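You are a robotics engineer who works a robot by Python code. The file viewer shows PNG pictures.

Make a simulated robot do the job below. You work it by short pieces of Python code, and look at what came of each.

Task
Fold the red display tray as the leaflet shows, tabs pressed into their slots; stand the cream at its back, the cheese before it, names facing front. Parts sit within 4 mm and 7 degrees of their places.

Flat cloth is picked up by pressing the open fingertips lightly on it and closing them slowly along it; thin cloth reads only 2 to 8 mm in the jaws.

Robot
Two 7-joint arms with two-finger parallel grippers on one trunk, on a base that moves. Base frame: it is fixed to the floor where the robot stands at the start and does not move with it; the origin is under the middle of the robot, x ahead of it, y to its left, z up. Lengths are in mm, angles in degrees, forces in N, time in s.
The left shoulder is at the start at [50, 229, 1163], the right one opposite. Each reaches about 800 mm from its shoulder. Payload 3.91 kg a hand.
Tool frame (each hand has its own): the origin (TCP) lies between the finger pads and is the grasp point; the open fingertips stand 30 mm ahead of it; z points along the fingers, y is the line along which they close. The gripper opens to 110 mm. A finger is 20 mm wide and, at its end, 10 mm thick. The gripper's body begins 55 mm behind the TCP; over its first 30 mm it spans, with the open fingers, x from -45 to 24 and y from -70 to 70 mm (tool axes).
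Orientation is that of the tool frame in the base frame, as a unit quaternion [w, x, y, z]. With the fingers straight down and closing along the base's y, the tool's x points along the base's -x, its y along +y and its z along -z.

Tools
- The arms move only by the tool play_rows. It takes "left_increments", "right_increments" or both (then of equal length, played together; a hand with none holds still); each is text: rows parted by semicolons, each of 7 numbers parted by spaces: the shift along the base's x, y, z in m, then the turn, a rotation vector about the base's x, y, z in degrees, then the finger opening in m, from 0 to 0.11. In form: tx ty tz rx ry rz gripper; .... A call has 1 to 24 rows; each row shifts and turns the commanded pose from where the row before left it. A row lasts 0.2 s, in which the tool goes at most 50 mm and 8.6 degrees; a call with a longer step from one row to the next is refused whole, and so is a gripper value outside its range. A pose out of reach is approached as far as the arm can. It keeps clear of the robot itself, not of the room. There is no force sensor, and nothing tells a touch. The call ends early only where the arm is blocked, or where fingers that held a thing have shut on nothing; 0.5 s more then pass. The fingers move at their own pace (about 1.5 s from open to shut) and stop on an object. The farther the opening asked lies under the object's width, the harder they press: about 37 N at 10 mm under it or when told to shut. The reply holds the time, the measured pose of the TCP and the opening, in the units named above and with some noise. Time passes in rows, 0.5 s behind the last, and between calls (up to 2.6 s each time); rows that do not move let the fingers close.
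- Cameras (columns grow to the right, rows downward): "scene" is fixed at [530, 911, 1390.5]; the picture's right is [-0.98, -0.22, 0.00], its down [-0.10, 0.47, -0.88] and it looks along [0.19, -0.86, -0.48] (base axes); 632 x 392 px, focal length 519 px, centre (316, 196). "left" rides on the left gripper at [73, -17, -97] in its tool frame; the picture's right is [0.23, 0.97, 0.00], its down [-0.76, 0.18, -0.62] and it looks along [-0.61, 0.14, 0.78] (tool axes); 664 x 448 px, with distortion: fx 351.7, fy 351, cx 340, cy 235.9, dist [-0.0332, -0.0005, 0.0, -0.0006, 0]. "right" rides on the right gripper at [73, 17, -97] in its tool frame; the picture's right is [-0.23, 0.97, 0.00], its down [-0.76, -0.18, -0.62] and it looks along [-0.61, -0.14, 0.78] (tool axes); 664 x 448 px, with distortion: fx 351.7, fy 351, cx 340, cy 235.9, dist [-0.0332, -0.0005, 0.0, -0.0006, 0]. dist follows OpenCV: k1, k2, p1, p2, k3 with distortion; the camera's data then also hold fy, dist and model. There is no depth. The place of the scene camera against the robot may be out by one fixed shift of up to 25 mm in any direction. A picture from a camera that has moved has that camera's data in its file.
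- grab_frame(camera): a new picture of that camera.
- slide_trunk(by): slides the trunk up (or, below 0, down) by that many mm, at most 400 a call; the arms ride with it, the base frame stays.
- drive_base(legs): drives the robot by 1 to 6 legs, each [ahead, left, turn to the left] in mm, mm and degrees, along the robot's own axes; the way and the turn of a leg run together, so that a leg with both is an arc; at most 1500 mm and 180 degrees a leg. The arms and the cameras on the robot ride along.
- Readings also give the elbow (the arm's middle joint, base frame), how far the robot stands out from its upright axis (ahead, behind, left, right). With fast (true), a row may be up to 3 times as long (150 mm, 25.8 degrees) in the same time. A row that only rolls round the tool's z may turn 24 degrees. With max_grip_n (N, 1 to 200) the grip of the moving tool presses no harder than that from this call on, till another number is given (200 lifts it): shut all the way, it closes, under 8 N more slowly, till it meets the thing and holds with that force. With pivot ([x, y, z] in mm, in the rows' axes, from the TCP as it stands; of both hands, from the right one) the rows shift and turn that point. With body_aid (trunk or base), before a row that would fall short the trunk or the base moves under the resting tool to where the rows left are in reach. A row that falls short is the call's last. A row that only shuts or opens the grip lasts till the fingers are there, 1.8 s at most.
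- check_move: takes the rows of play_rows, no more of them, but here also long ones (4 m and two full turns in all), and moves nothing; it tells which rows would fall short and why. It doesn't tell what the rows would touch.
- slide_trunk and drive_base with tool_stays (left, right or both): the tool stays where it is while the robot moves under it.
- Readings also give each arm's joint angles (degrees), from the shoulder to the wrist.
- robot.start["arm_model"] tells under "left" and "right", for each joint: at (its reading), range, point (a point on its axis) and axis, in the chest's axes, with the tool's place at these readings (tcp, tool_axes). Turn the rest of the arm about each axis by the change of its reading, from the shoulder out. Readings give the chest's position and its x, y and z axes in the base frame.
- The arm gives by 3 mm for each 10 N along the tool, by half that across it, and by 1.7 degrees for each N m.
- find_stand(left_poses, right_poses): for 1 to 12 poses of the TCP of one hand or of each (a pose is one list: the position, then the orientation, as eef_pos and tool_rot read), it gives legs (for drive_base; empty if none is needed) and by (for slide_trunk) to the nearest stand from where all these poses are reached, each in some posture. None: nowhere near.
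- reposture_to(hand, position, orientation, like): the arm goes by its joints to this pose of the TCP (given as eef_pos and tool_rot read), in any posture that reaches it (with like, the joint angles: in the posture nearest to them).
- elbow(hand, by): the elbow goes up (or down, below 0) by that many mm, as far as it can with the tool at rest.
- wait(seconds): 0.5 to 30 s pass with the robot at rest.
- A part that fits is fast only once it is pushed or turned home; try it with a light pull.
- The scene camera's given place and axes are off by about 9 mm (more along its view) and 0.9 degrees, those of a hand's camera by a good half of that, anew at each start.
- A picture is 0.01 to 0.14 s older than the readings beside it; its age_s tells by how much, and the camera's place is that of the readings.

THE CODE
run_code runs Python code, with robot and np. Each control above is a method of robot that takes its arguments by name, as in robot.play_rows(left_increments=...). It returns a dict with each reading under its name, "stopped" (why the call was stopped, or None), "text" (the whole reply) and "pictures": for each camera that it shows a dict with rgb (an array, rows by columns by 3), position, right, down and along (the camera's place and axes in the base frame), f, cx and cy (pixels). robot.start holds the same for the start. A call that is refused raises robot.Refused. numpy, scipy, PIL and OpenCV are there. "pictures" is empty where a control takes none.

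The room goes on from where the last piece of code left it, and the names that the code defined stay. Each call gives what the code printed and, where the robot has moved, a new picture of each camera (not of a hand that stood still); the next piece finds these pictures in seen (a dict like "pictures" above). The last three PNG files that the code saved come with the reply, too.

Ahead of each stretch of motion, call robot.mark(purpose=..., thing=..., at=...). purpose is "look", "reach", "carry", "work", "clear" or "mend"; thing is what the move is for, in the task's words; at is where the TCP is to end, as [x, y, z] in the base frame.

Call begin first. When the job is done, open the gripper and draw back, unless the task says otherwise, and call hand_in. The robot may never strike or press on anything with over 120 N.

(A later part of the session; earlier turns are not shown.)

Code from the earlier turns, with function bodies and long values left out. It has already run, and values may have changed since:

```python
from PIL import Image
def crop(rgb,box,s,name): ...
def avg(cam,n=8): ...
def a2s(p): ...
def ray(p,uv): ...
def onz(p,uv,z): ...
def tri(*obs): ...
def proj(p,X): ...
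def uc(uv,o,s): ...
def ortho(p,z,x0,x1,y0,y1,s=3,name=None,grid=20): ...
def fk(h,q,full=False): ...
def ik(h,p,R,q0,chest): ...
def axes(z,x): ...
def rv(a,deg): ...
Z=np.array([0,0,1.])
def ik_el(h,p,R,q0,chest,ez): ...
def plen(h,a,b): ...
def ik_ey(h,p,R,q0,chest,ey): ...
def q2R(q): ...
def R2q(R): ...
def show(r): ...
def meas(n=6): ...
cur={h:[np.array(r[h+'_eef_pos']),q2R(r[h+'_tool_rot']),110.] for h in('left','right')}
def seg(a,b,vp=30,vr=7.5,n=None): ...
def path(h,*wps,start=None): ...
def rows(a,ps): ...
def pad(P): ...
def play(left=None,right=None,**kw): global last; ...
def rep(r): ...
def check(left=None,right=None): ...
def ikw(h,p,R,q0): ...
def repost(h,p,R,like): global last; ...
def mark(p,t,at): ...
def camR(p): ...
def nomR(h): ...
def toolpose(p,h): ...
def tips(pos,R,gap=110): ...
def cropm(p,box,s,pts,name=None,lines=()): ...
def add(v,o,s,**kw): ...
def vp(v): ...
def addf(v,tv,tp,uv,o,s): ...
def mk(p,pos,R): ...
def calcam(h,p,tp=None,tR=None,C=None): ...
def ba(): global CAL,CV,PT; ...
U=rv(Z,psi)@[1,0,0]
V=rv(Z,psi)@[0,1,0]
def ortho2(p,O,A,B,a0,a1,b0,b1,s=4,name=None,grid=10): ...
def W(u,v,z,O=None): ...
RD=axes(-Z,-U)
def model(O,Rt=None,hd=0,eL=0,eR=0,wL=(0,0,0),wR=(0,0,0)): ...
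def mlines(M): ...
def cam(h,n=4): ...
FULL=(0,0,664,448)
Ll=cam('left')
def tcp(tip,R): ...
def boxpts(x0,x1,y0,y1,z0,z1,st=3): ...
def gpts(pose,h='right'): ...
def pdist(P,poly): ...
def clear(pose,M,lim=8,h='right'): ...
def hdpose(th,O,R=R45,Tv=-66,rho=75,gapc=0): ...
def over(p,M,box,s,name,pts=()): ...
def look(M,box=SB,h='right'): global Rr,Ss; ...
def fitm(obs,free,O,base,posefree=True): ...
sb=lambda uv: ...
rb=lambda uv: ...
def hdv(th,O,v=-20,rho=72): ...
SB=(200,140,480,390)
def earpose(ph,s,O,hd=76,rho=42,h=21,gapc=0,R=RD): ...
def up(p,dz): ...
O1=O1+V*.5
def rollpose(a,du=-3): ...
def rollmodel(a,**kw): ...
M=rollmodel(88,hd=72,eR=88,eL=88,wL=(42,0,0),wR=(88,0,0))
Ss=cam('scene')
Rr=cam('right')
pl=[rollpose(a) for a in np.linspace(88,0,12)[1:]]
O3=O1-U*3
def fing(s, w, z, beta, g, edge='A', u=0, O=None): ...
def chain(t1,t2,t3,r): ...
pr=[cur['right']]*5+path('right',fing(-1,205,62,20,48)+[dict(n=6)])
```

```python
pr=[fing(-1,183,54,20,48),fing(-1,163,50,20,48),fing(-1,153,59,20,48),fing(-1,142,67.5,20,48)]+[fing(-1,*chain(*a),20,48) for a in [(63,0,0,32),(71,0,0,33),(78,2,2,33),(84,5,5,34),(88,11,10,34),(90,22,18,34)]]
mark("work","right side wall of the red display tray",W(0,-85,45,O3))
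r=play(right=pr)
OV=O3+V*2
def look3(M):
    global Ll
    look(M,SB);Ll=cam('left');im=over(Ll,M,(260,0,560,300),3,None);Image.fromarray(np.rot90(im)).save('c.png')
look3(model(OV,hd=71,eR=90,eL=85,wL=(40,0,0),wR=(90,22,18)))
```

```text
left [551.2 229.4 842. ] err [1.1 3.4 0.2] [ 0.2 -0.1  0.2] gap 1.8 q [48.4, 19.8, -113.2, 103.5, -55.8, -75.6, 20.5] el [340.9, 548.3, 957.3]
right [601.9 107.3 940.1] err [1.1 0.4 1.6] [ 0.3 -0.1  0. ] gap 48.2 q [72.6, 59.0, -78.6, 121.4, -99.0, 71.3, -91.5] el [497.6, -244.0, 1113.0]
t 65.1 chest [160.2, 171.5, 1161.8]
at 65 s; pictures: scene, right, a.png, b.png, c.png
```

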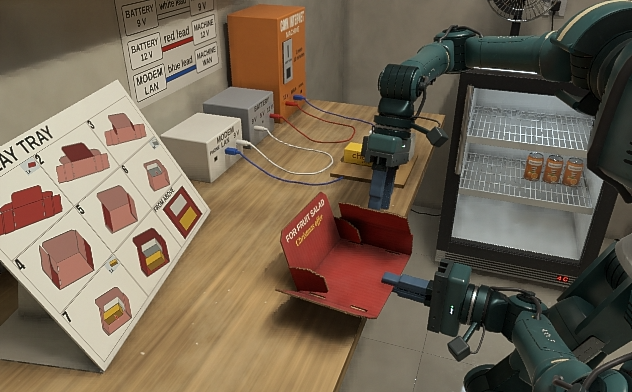

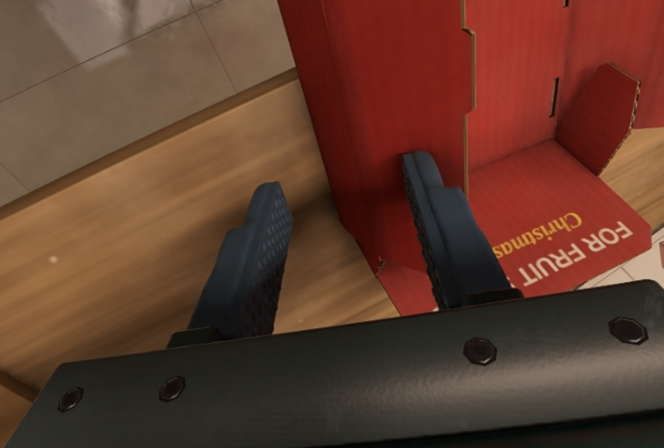

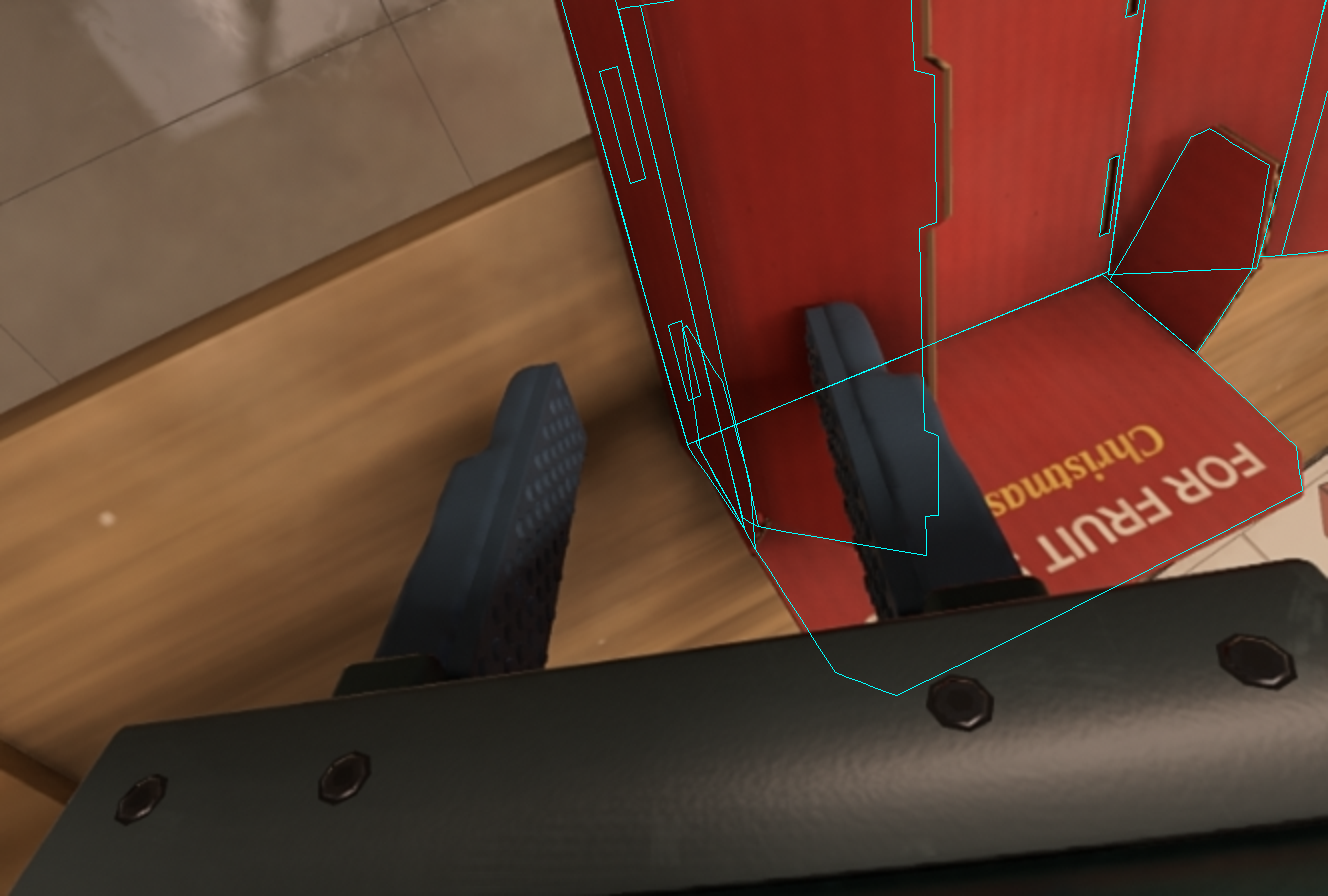

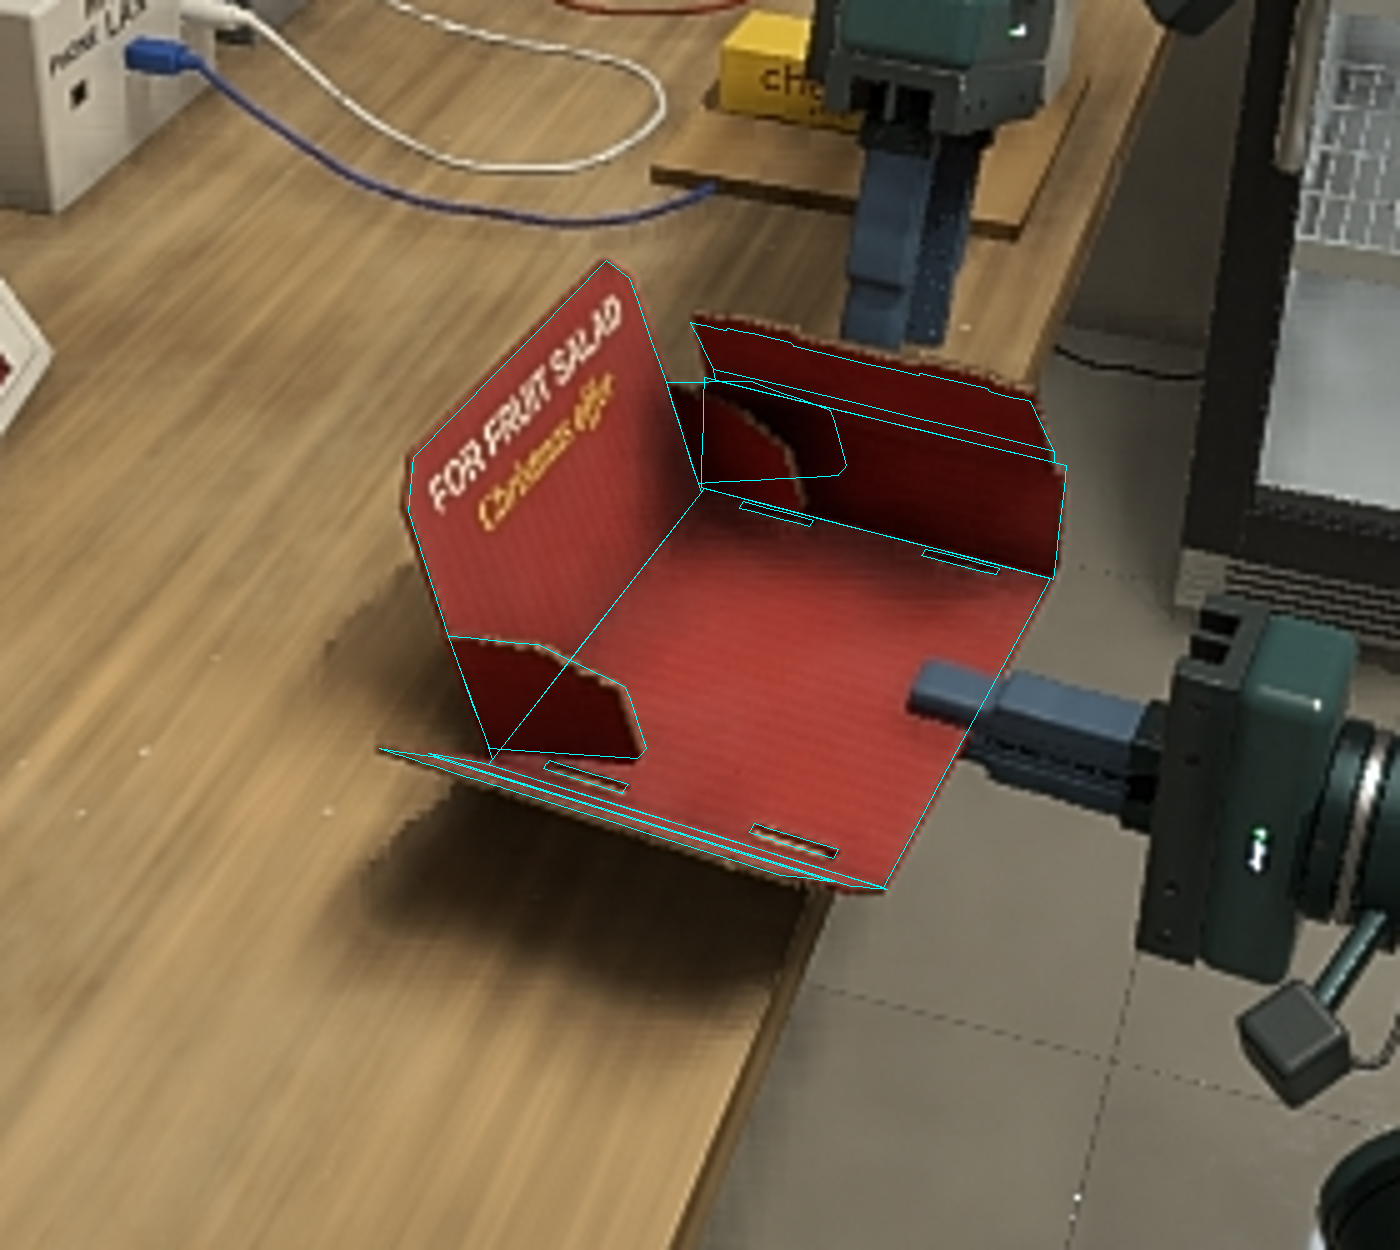

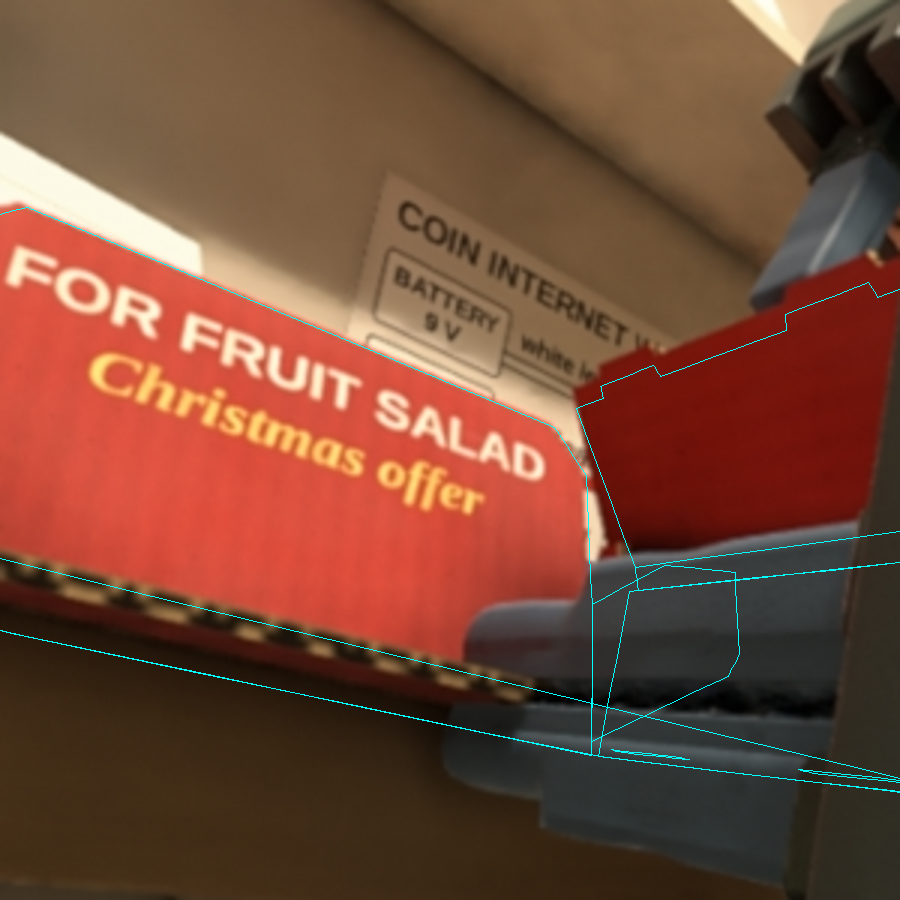

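```python
cropm(Ss,(320,190,425,270),12,[],'a.png')
lb=lambda uv:uc((899-uv[1],uv[0]),(260,0),3)
M=fitm([(Rr,'iR',7,rb((933,229))),(Rr,'iR',10,rb((927,59))),(Ss,'iR',2,sb((693,315))),(Ss,'iR',11,sb((1034,392))),(Ss,'oR',3,sb((1066,470))),(Ss,'eR',3,sb((790,452))),(Ss,'eR',2,sb((804,503))),(Ll,'iR',2,lb((572,390))),(Ss,'base',3,sb((888,887))),(Ss,'base',0,sb((1055,578))),(Rr,'hd',4,rb((1303,492))),(Ss,'hd',4,sb((410,458)))],['hd','eR','wR0','wR1'],OV,dict(hd=71,eR=110,eL=85,wL=(40,0,0),wR=(95,18,14)))
over(Rr,M,FULL,2,'b.png');
```

```text
pose [-1.2  0.1  0.5  0.1 -0.2  0.3] {'hd': np.float64(69.7), 'eR': np.float64(116.7), 'wR0': np.float64(96.2), 'wR1': np.float64(13.1)} res [-0.1 -1.9  0.8  1.8 -0.1 -0.1  0.1  0.4 -0.2  0.5 -0.9 -1.2 -0.2 -0.4 -1.   1.9  0.1  0.1 -0.6 -0.1  0.1 -0.5  0.3 -0.2]
at 65 s; pictures: a.png, b.png
```

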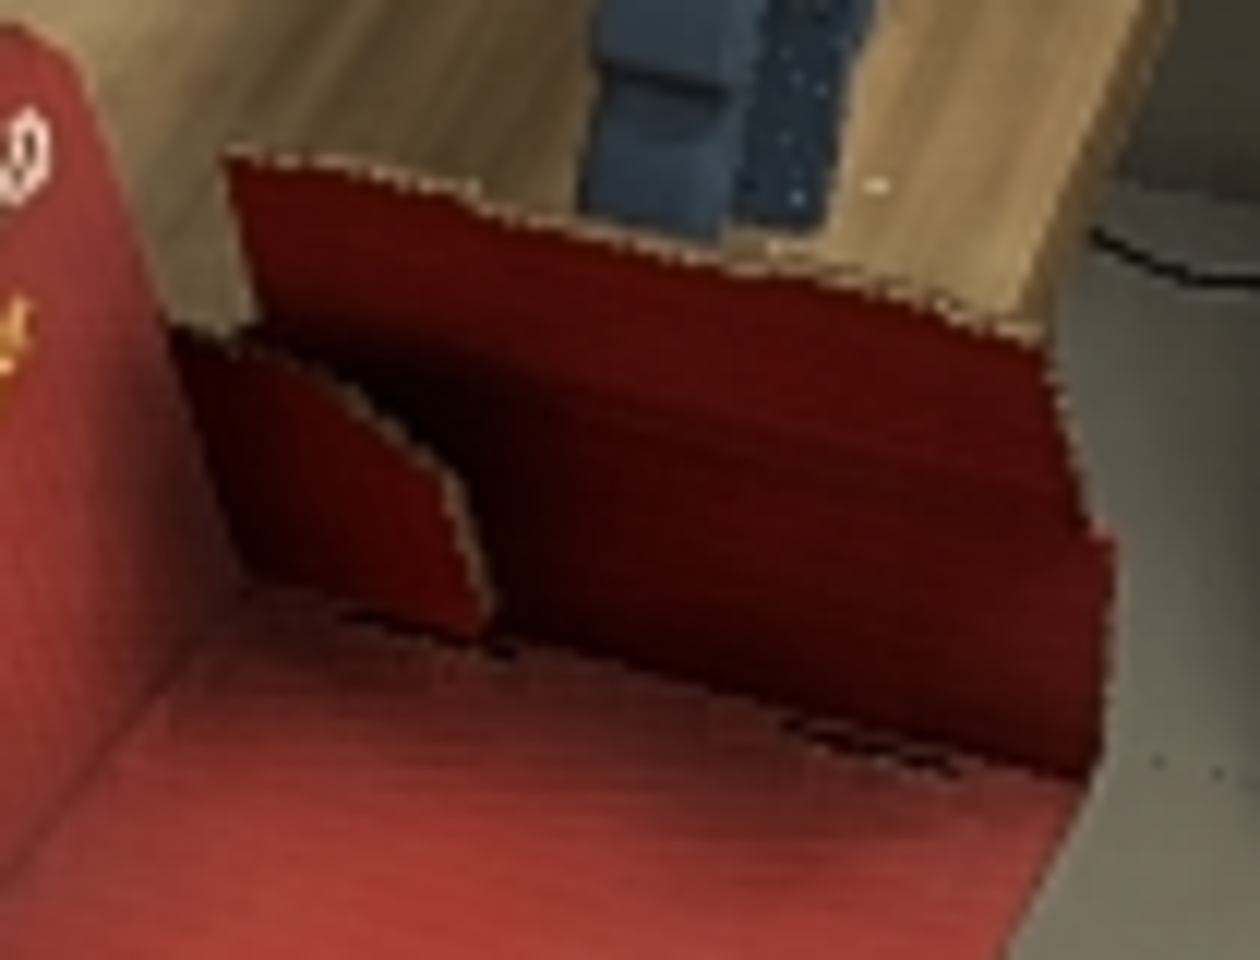

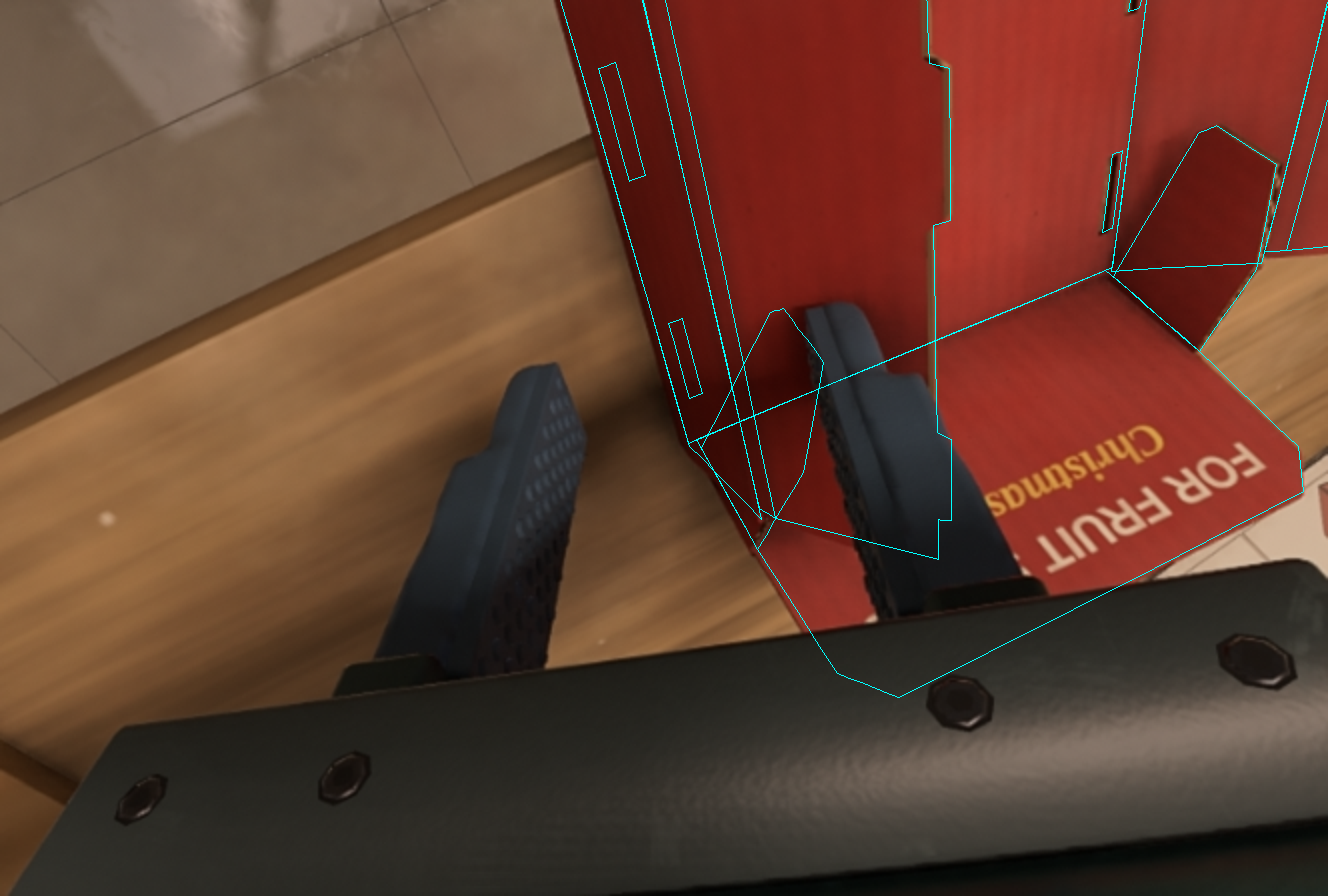

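```python
def rollp(s,t1,ab,beta,g=48,rA=33,rB=24,O=None):
    h=(ab-t1)/2
    return fing(s,*chain(t1,h,h,rA),beta,g,O=O) if ab<=180-beta else fing(s,*chain(t1,h,h,rB),beta,g,'B',O=O)
pr=[rollp(-1,*a) for a in [(90,141,19),(85,155,18),(83,170,16),(82,185,14),(82,198,12)]]
r=play(right=pr)
look3(model(OV,hd=78,eR=88,eL=85,wL=(40,0,0),wR=(82,58,58)))
```

```text
left [551.1 229.4 842. ] err [1.  3.4 0.2] [ 0.2 -0.1  0.2] gap 1.8 q [48.4, 19.7, -113.2, 103.4, -55.7, -75.6, 20.4] el [340.9, 548.3, 957.3]
right [604.8 121.4 916.6] err [1.6 3.7 5.6] [ 1.2 -0.4 -0. ] gap 48.6 q [72.9, 52.2, -81.5, 117.1, -102.0, 76.9, -88.5] el [517.7, -213.6, 1104.1]
t 66.4 chest [160.6, 170.6, 1161.9]
at 66 s; pictures: scene, right, a.png, b.png, c.png
```

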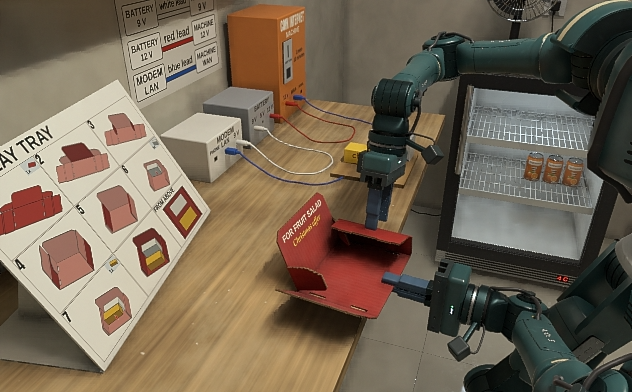

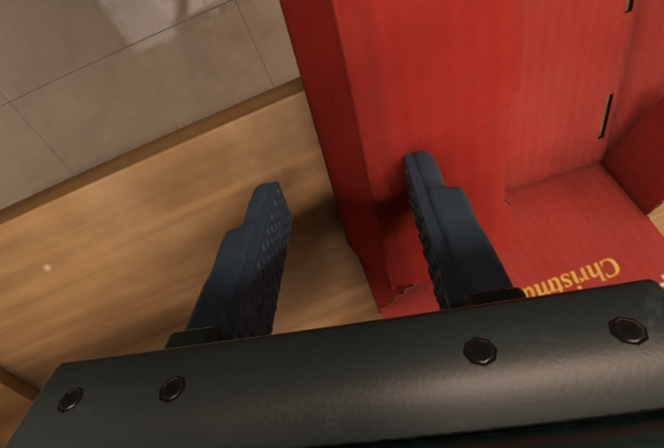

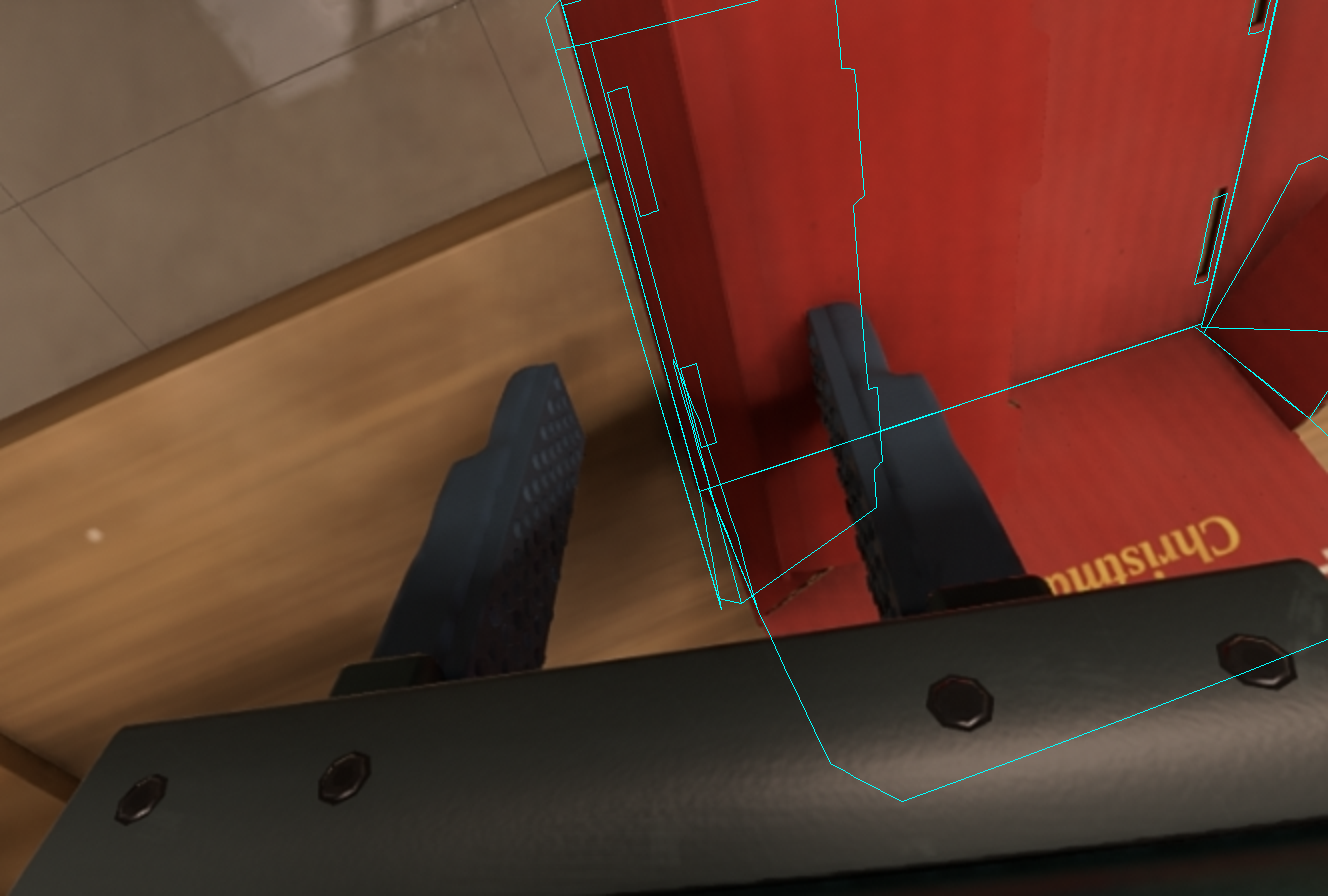

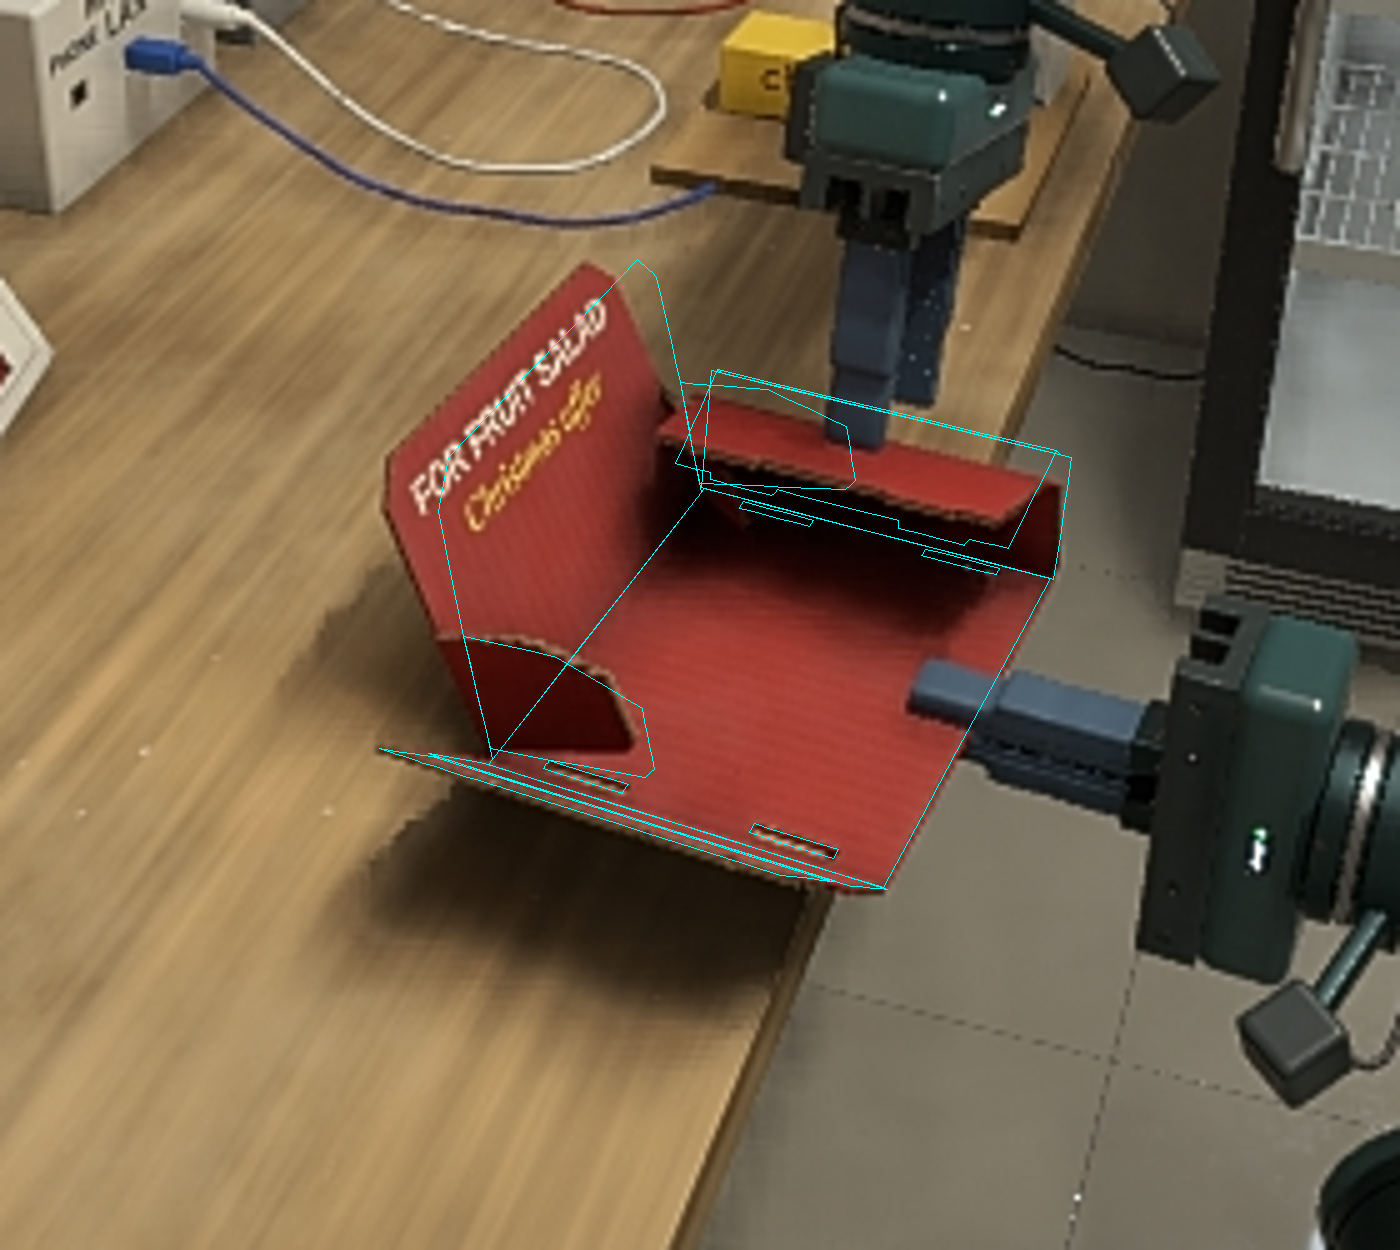

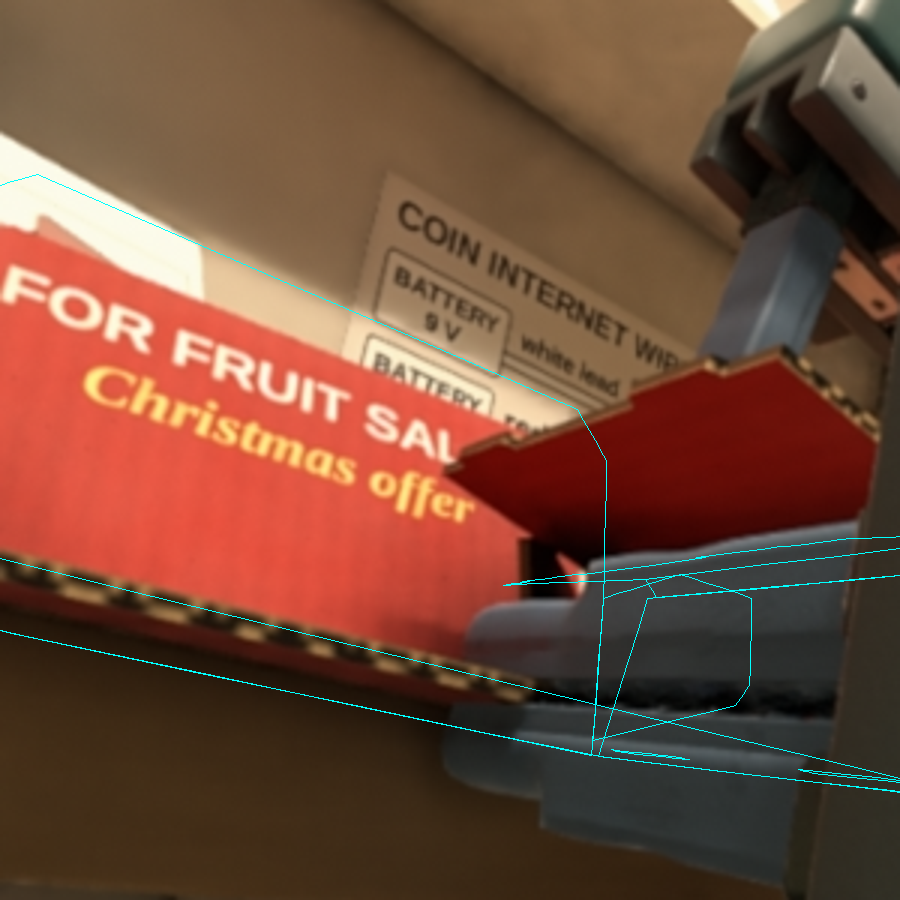

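```python
RHD=axes(V-Z,V+Z)
def hdgrip(th,O,back=0,g=48):
    t=np.radians(th);return [tcp(W(66+92*np.cos(t),-57,76-92*(1-np.sin(t)),O),RHD)-RHD[:,2]*back,RHD,g]
pr=[fing(-1,68,68,15,48),fing(-1,92,80,18,48),fing(-1,118,80,20,48),fing(-1,145,82,20,48)]
a=pr[-1];b=hdgrip(67,O3,48);n=12
mid=seg(a,b,n=n)
for k,m in enumerate(mid):
    s_=(k+1)/n;m[0]=m[0]+(Z*22-V*10)*np.sin(np.pi*s_)
pr+=mid
for b in pr[3:]: print(clear(b,model(O3,hd=67,eR=85,eL=85,wL=(40,0,0),wR=(52,16,14)),14))
check(right=pr+[hdgrip(67,O3),hdgrip(90,O3)])
mark("mend","back wall of the red display tray",hdgrip(90,O3)[0])
r=play(right=pr)
look3(model(OV,hd=67,eR=82,eL=85,wL=(40,0,0),wR=(52,16,14)))
```

```text
{}
{'f+/iR': 12.6}
{'f+/iR': 11.4}
{}
{}
{}
{}
{}
{}
{'f-/iR': 9.6}
{'f-/iR': 6.7}
{}
{}
every row is in reach
left [551.  229.3 841.9] err [0.9 3.3 0.1] [ 0.2 -0.1  0. ] gap 1.8 q [48.4, 19.8, -113.3, 103.6, -55.8, -75.6, 20.4] el [340.9, 548.3, 957.3]
right [698.   80.8 964.7] err [-1.2  0.8 -0.5] [-0.1  0.1 -0.3] gap 48.2 q [69.0, 66.6, -75.3, 104.2, -74.7, 48.2, -35.7] el [465.3, -273.3, 1116.9]
t 70.1 chest [161.8, 171.1, 1162.0]
at 70 s; pictures: scene, right, a.png, b.png, c.png
```

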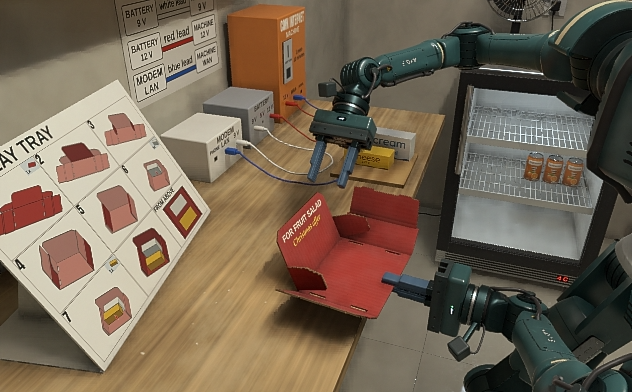

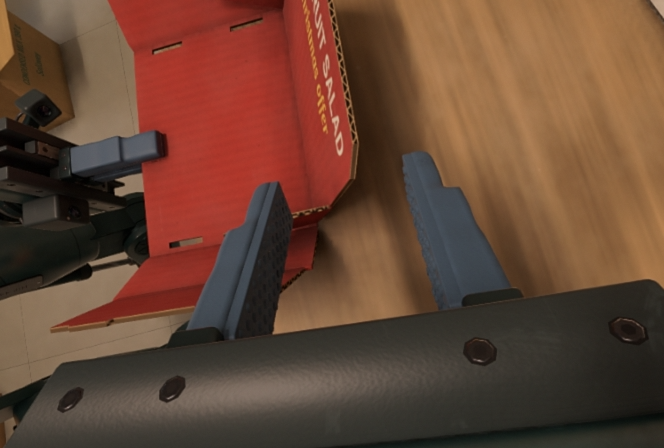

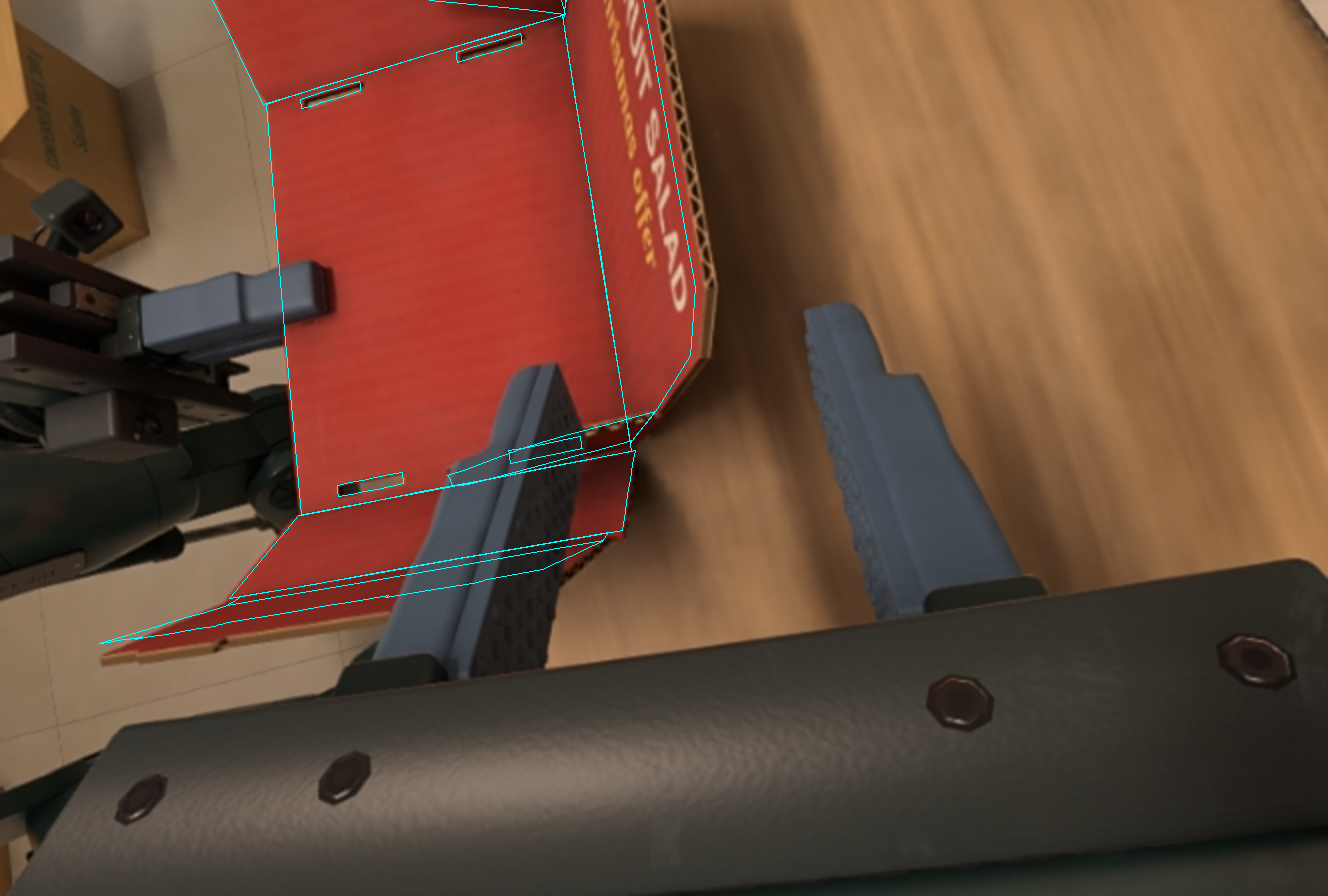

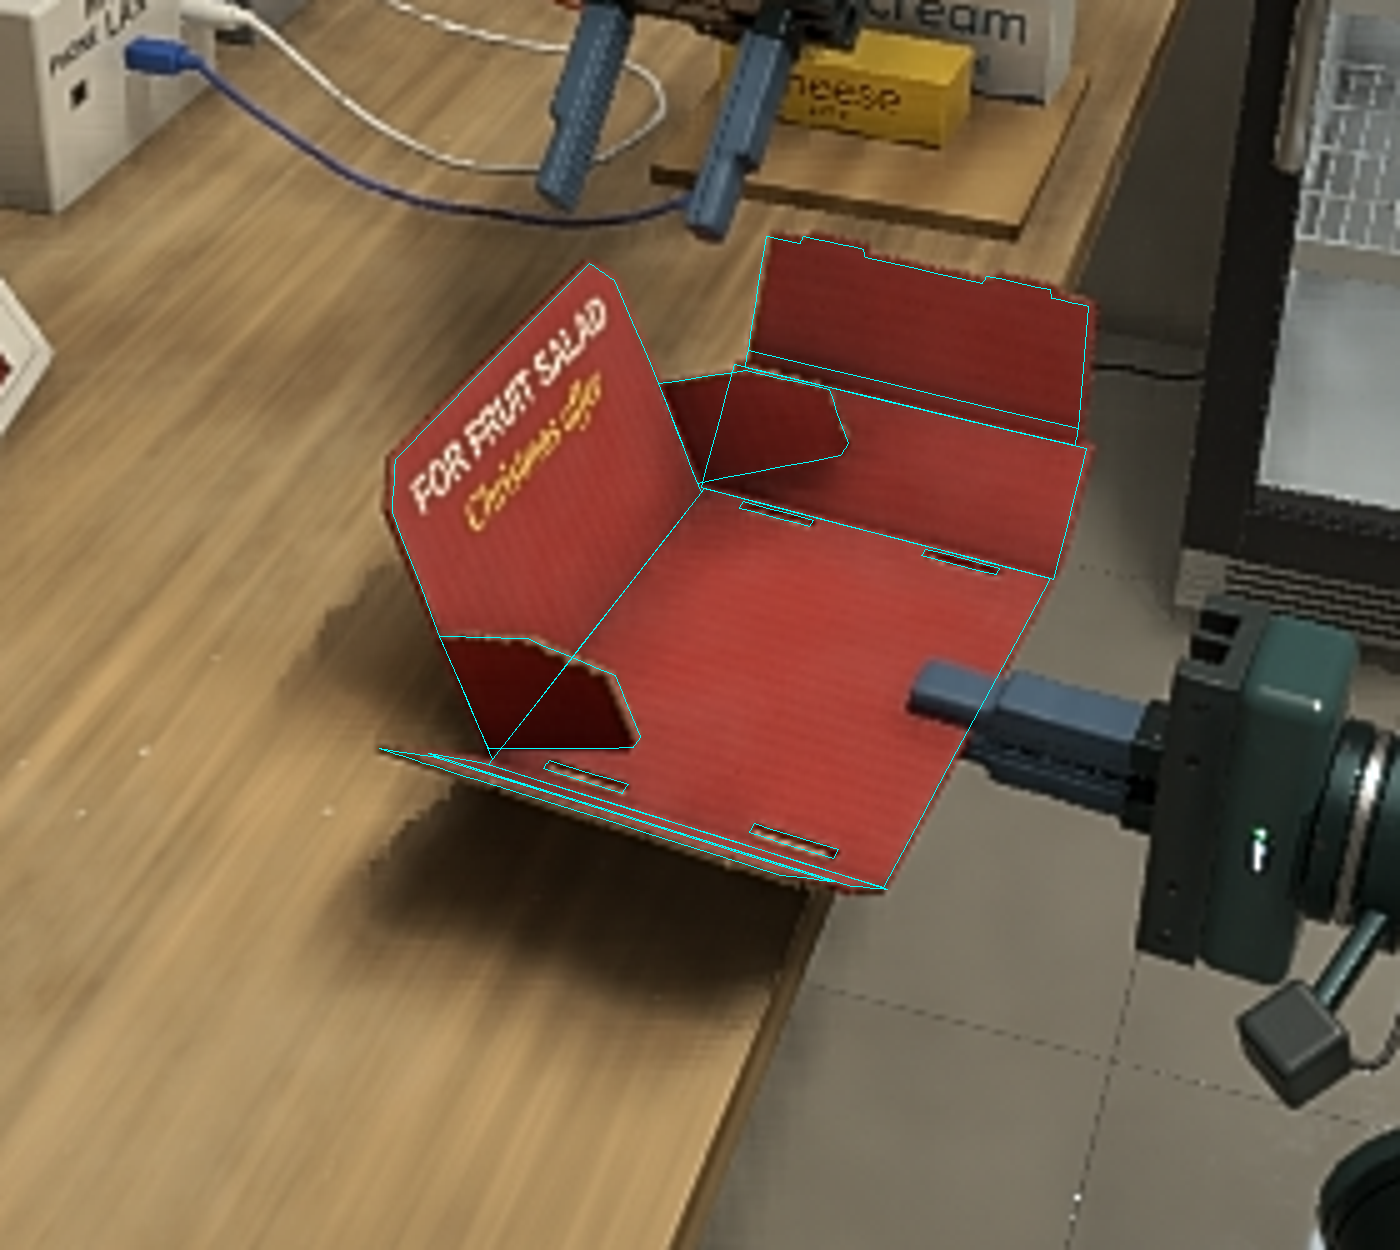

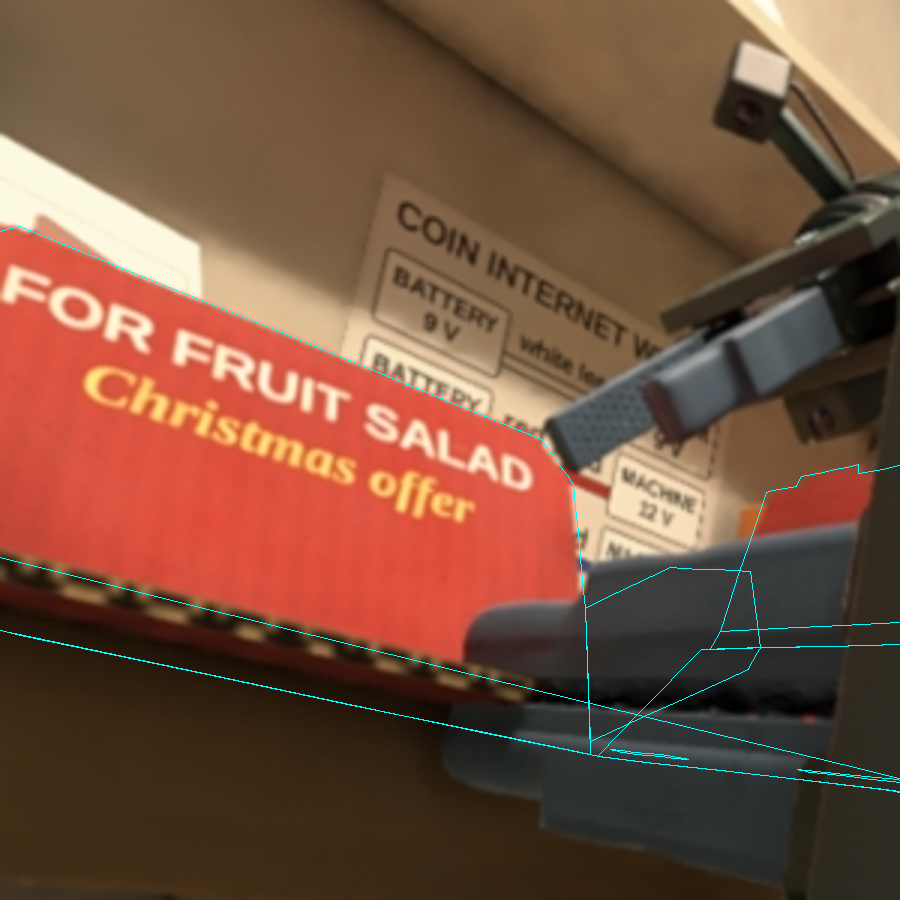

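```python
pr=path('right',hdgrip(67,O3,0,40)+[dict(n=2)])+[hdgrip(t,O3,0,g) for t,g in[(73,30),(79,20),(85,14),(90,14)]]
for b,t in zip(pr,(66,66,68,73,80,86)): print(clear(b,model(O3,hd=t,eR=85,eL=85,wL=(40,0,0),wR=(50,15,14)),14))
mark("work","back wall of the red display tray",hdgrip(90,O3)[0])
r=play(right=pr+[hdgrip(90,O3,0,0)])
look3(model(OV,hd=90,eR=86,eL=86,wL=(40,0,0),wR=(50,15,14)))
```

```text
{'f+/hd': 13.0}
{'f+/hd': 13.0, 'f-/hd': 9.0}
{'f+/hd': 2.2, 'f-/hd': 11.8}
{'f+/hd': -1.4, 'f-/hd': 10.9}
{'f+/hd': -1.4, 'f-/hd': 9.4}
{'f+/hd': -1.5, 'f-/hd': 10.3}
left [551.  229.3 841.9] err [0.9 3.3 0.1] [ 0.2 -0.1  0.1] gap 1.8 q [48.4, 19.8, -113.3, 103.5, -56.0, -75.6, 20.5] el [340.9, 548.3, 957.3]
right [671.7 122.8 937.9] err [ 0.1  1.8 -0.7] [ 0.1 -0.1 -0.2] gap 2.4 q [68.4, 63.1, -80.3, 109.2, -84.7, 41.8, -25.1] el [476.2, -259.0, 1106.6]
t 72.2 chest [161.8, 171.1, 1162.3]
at 72 s; pictures: scene, right, a.png, b.png, c.png
```

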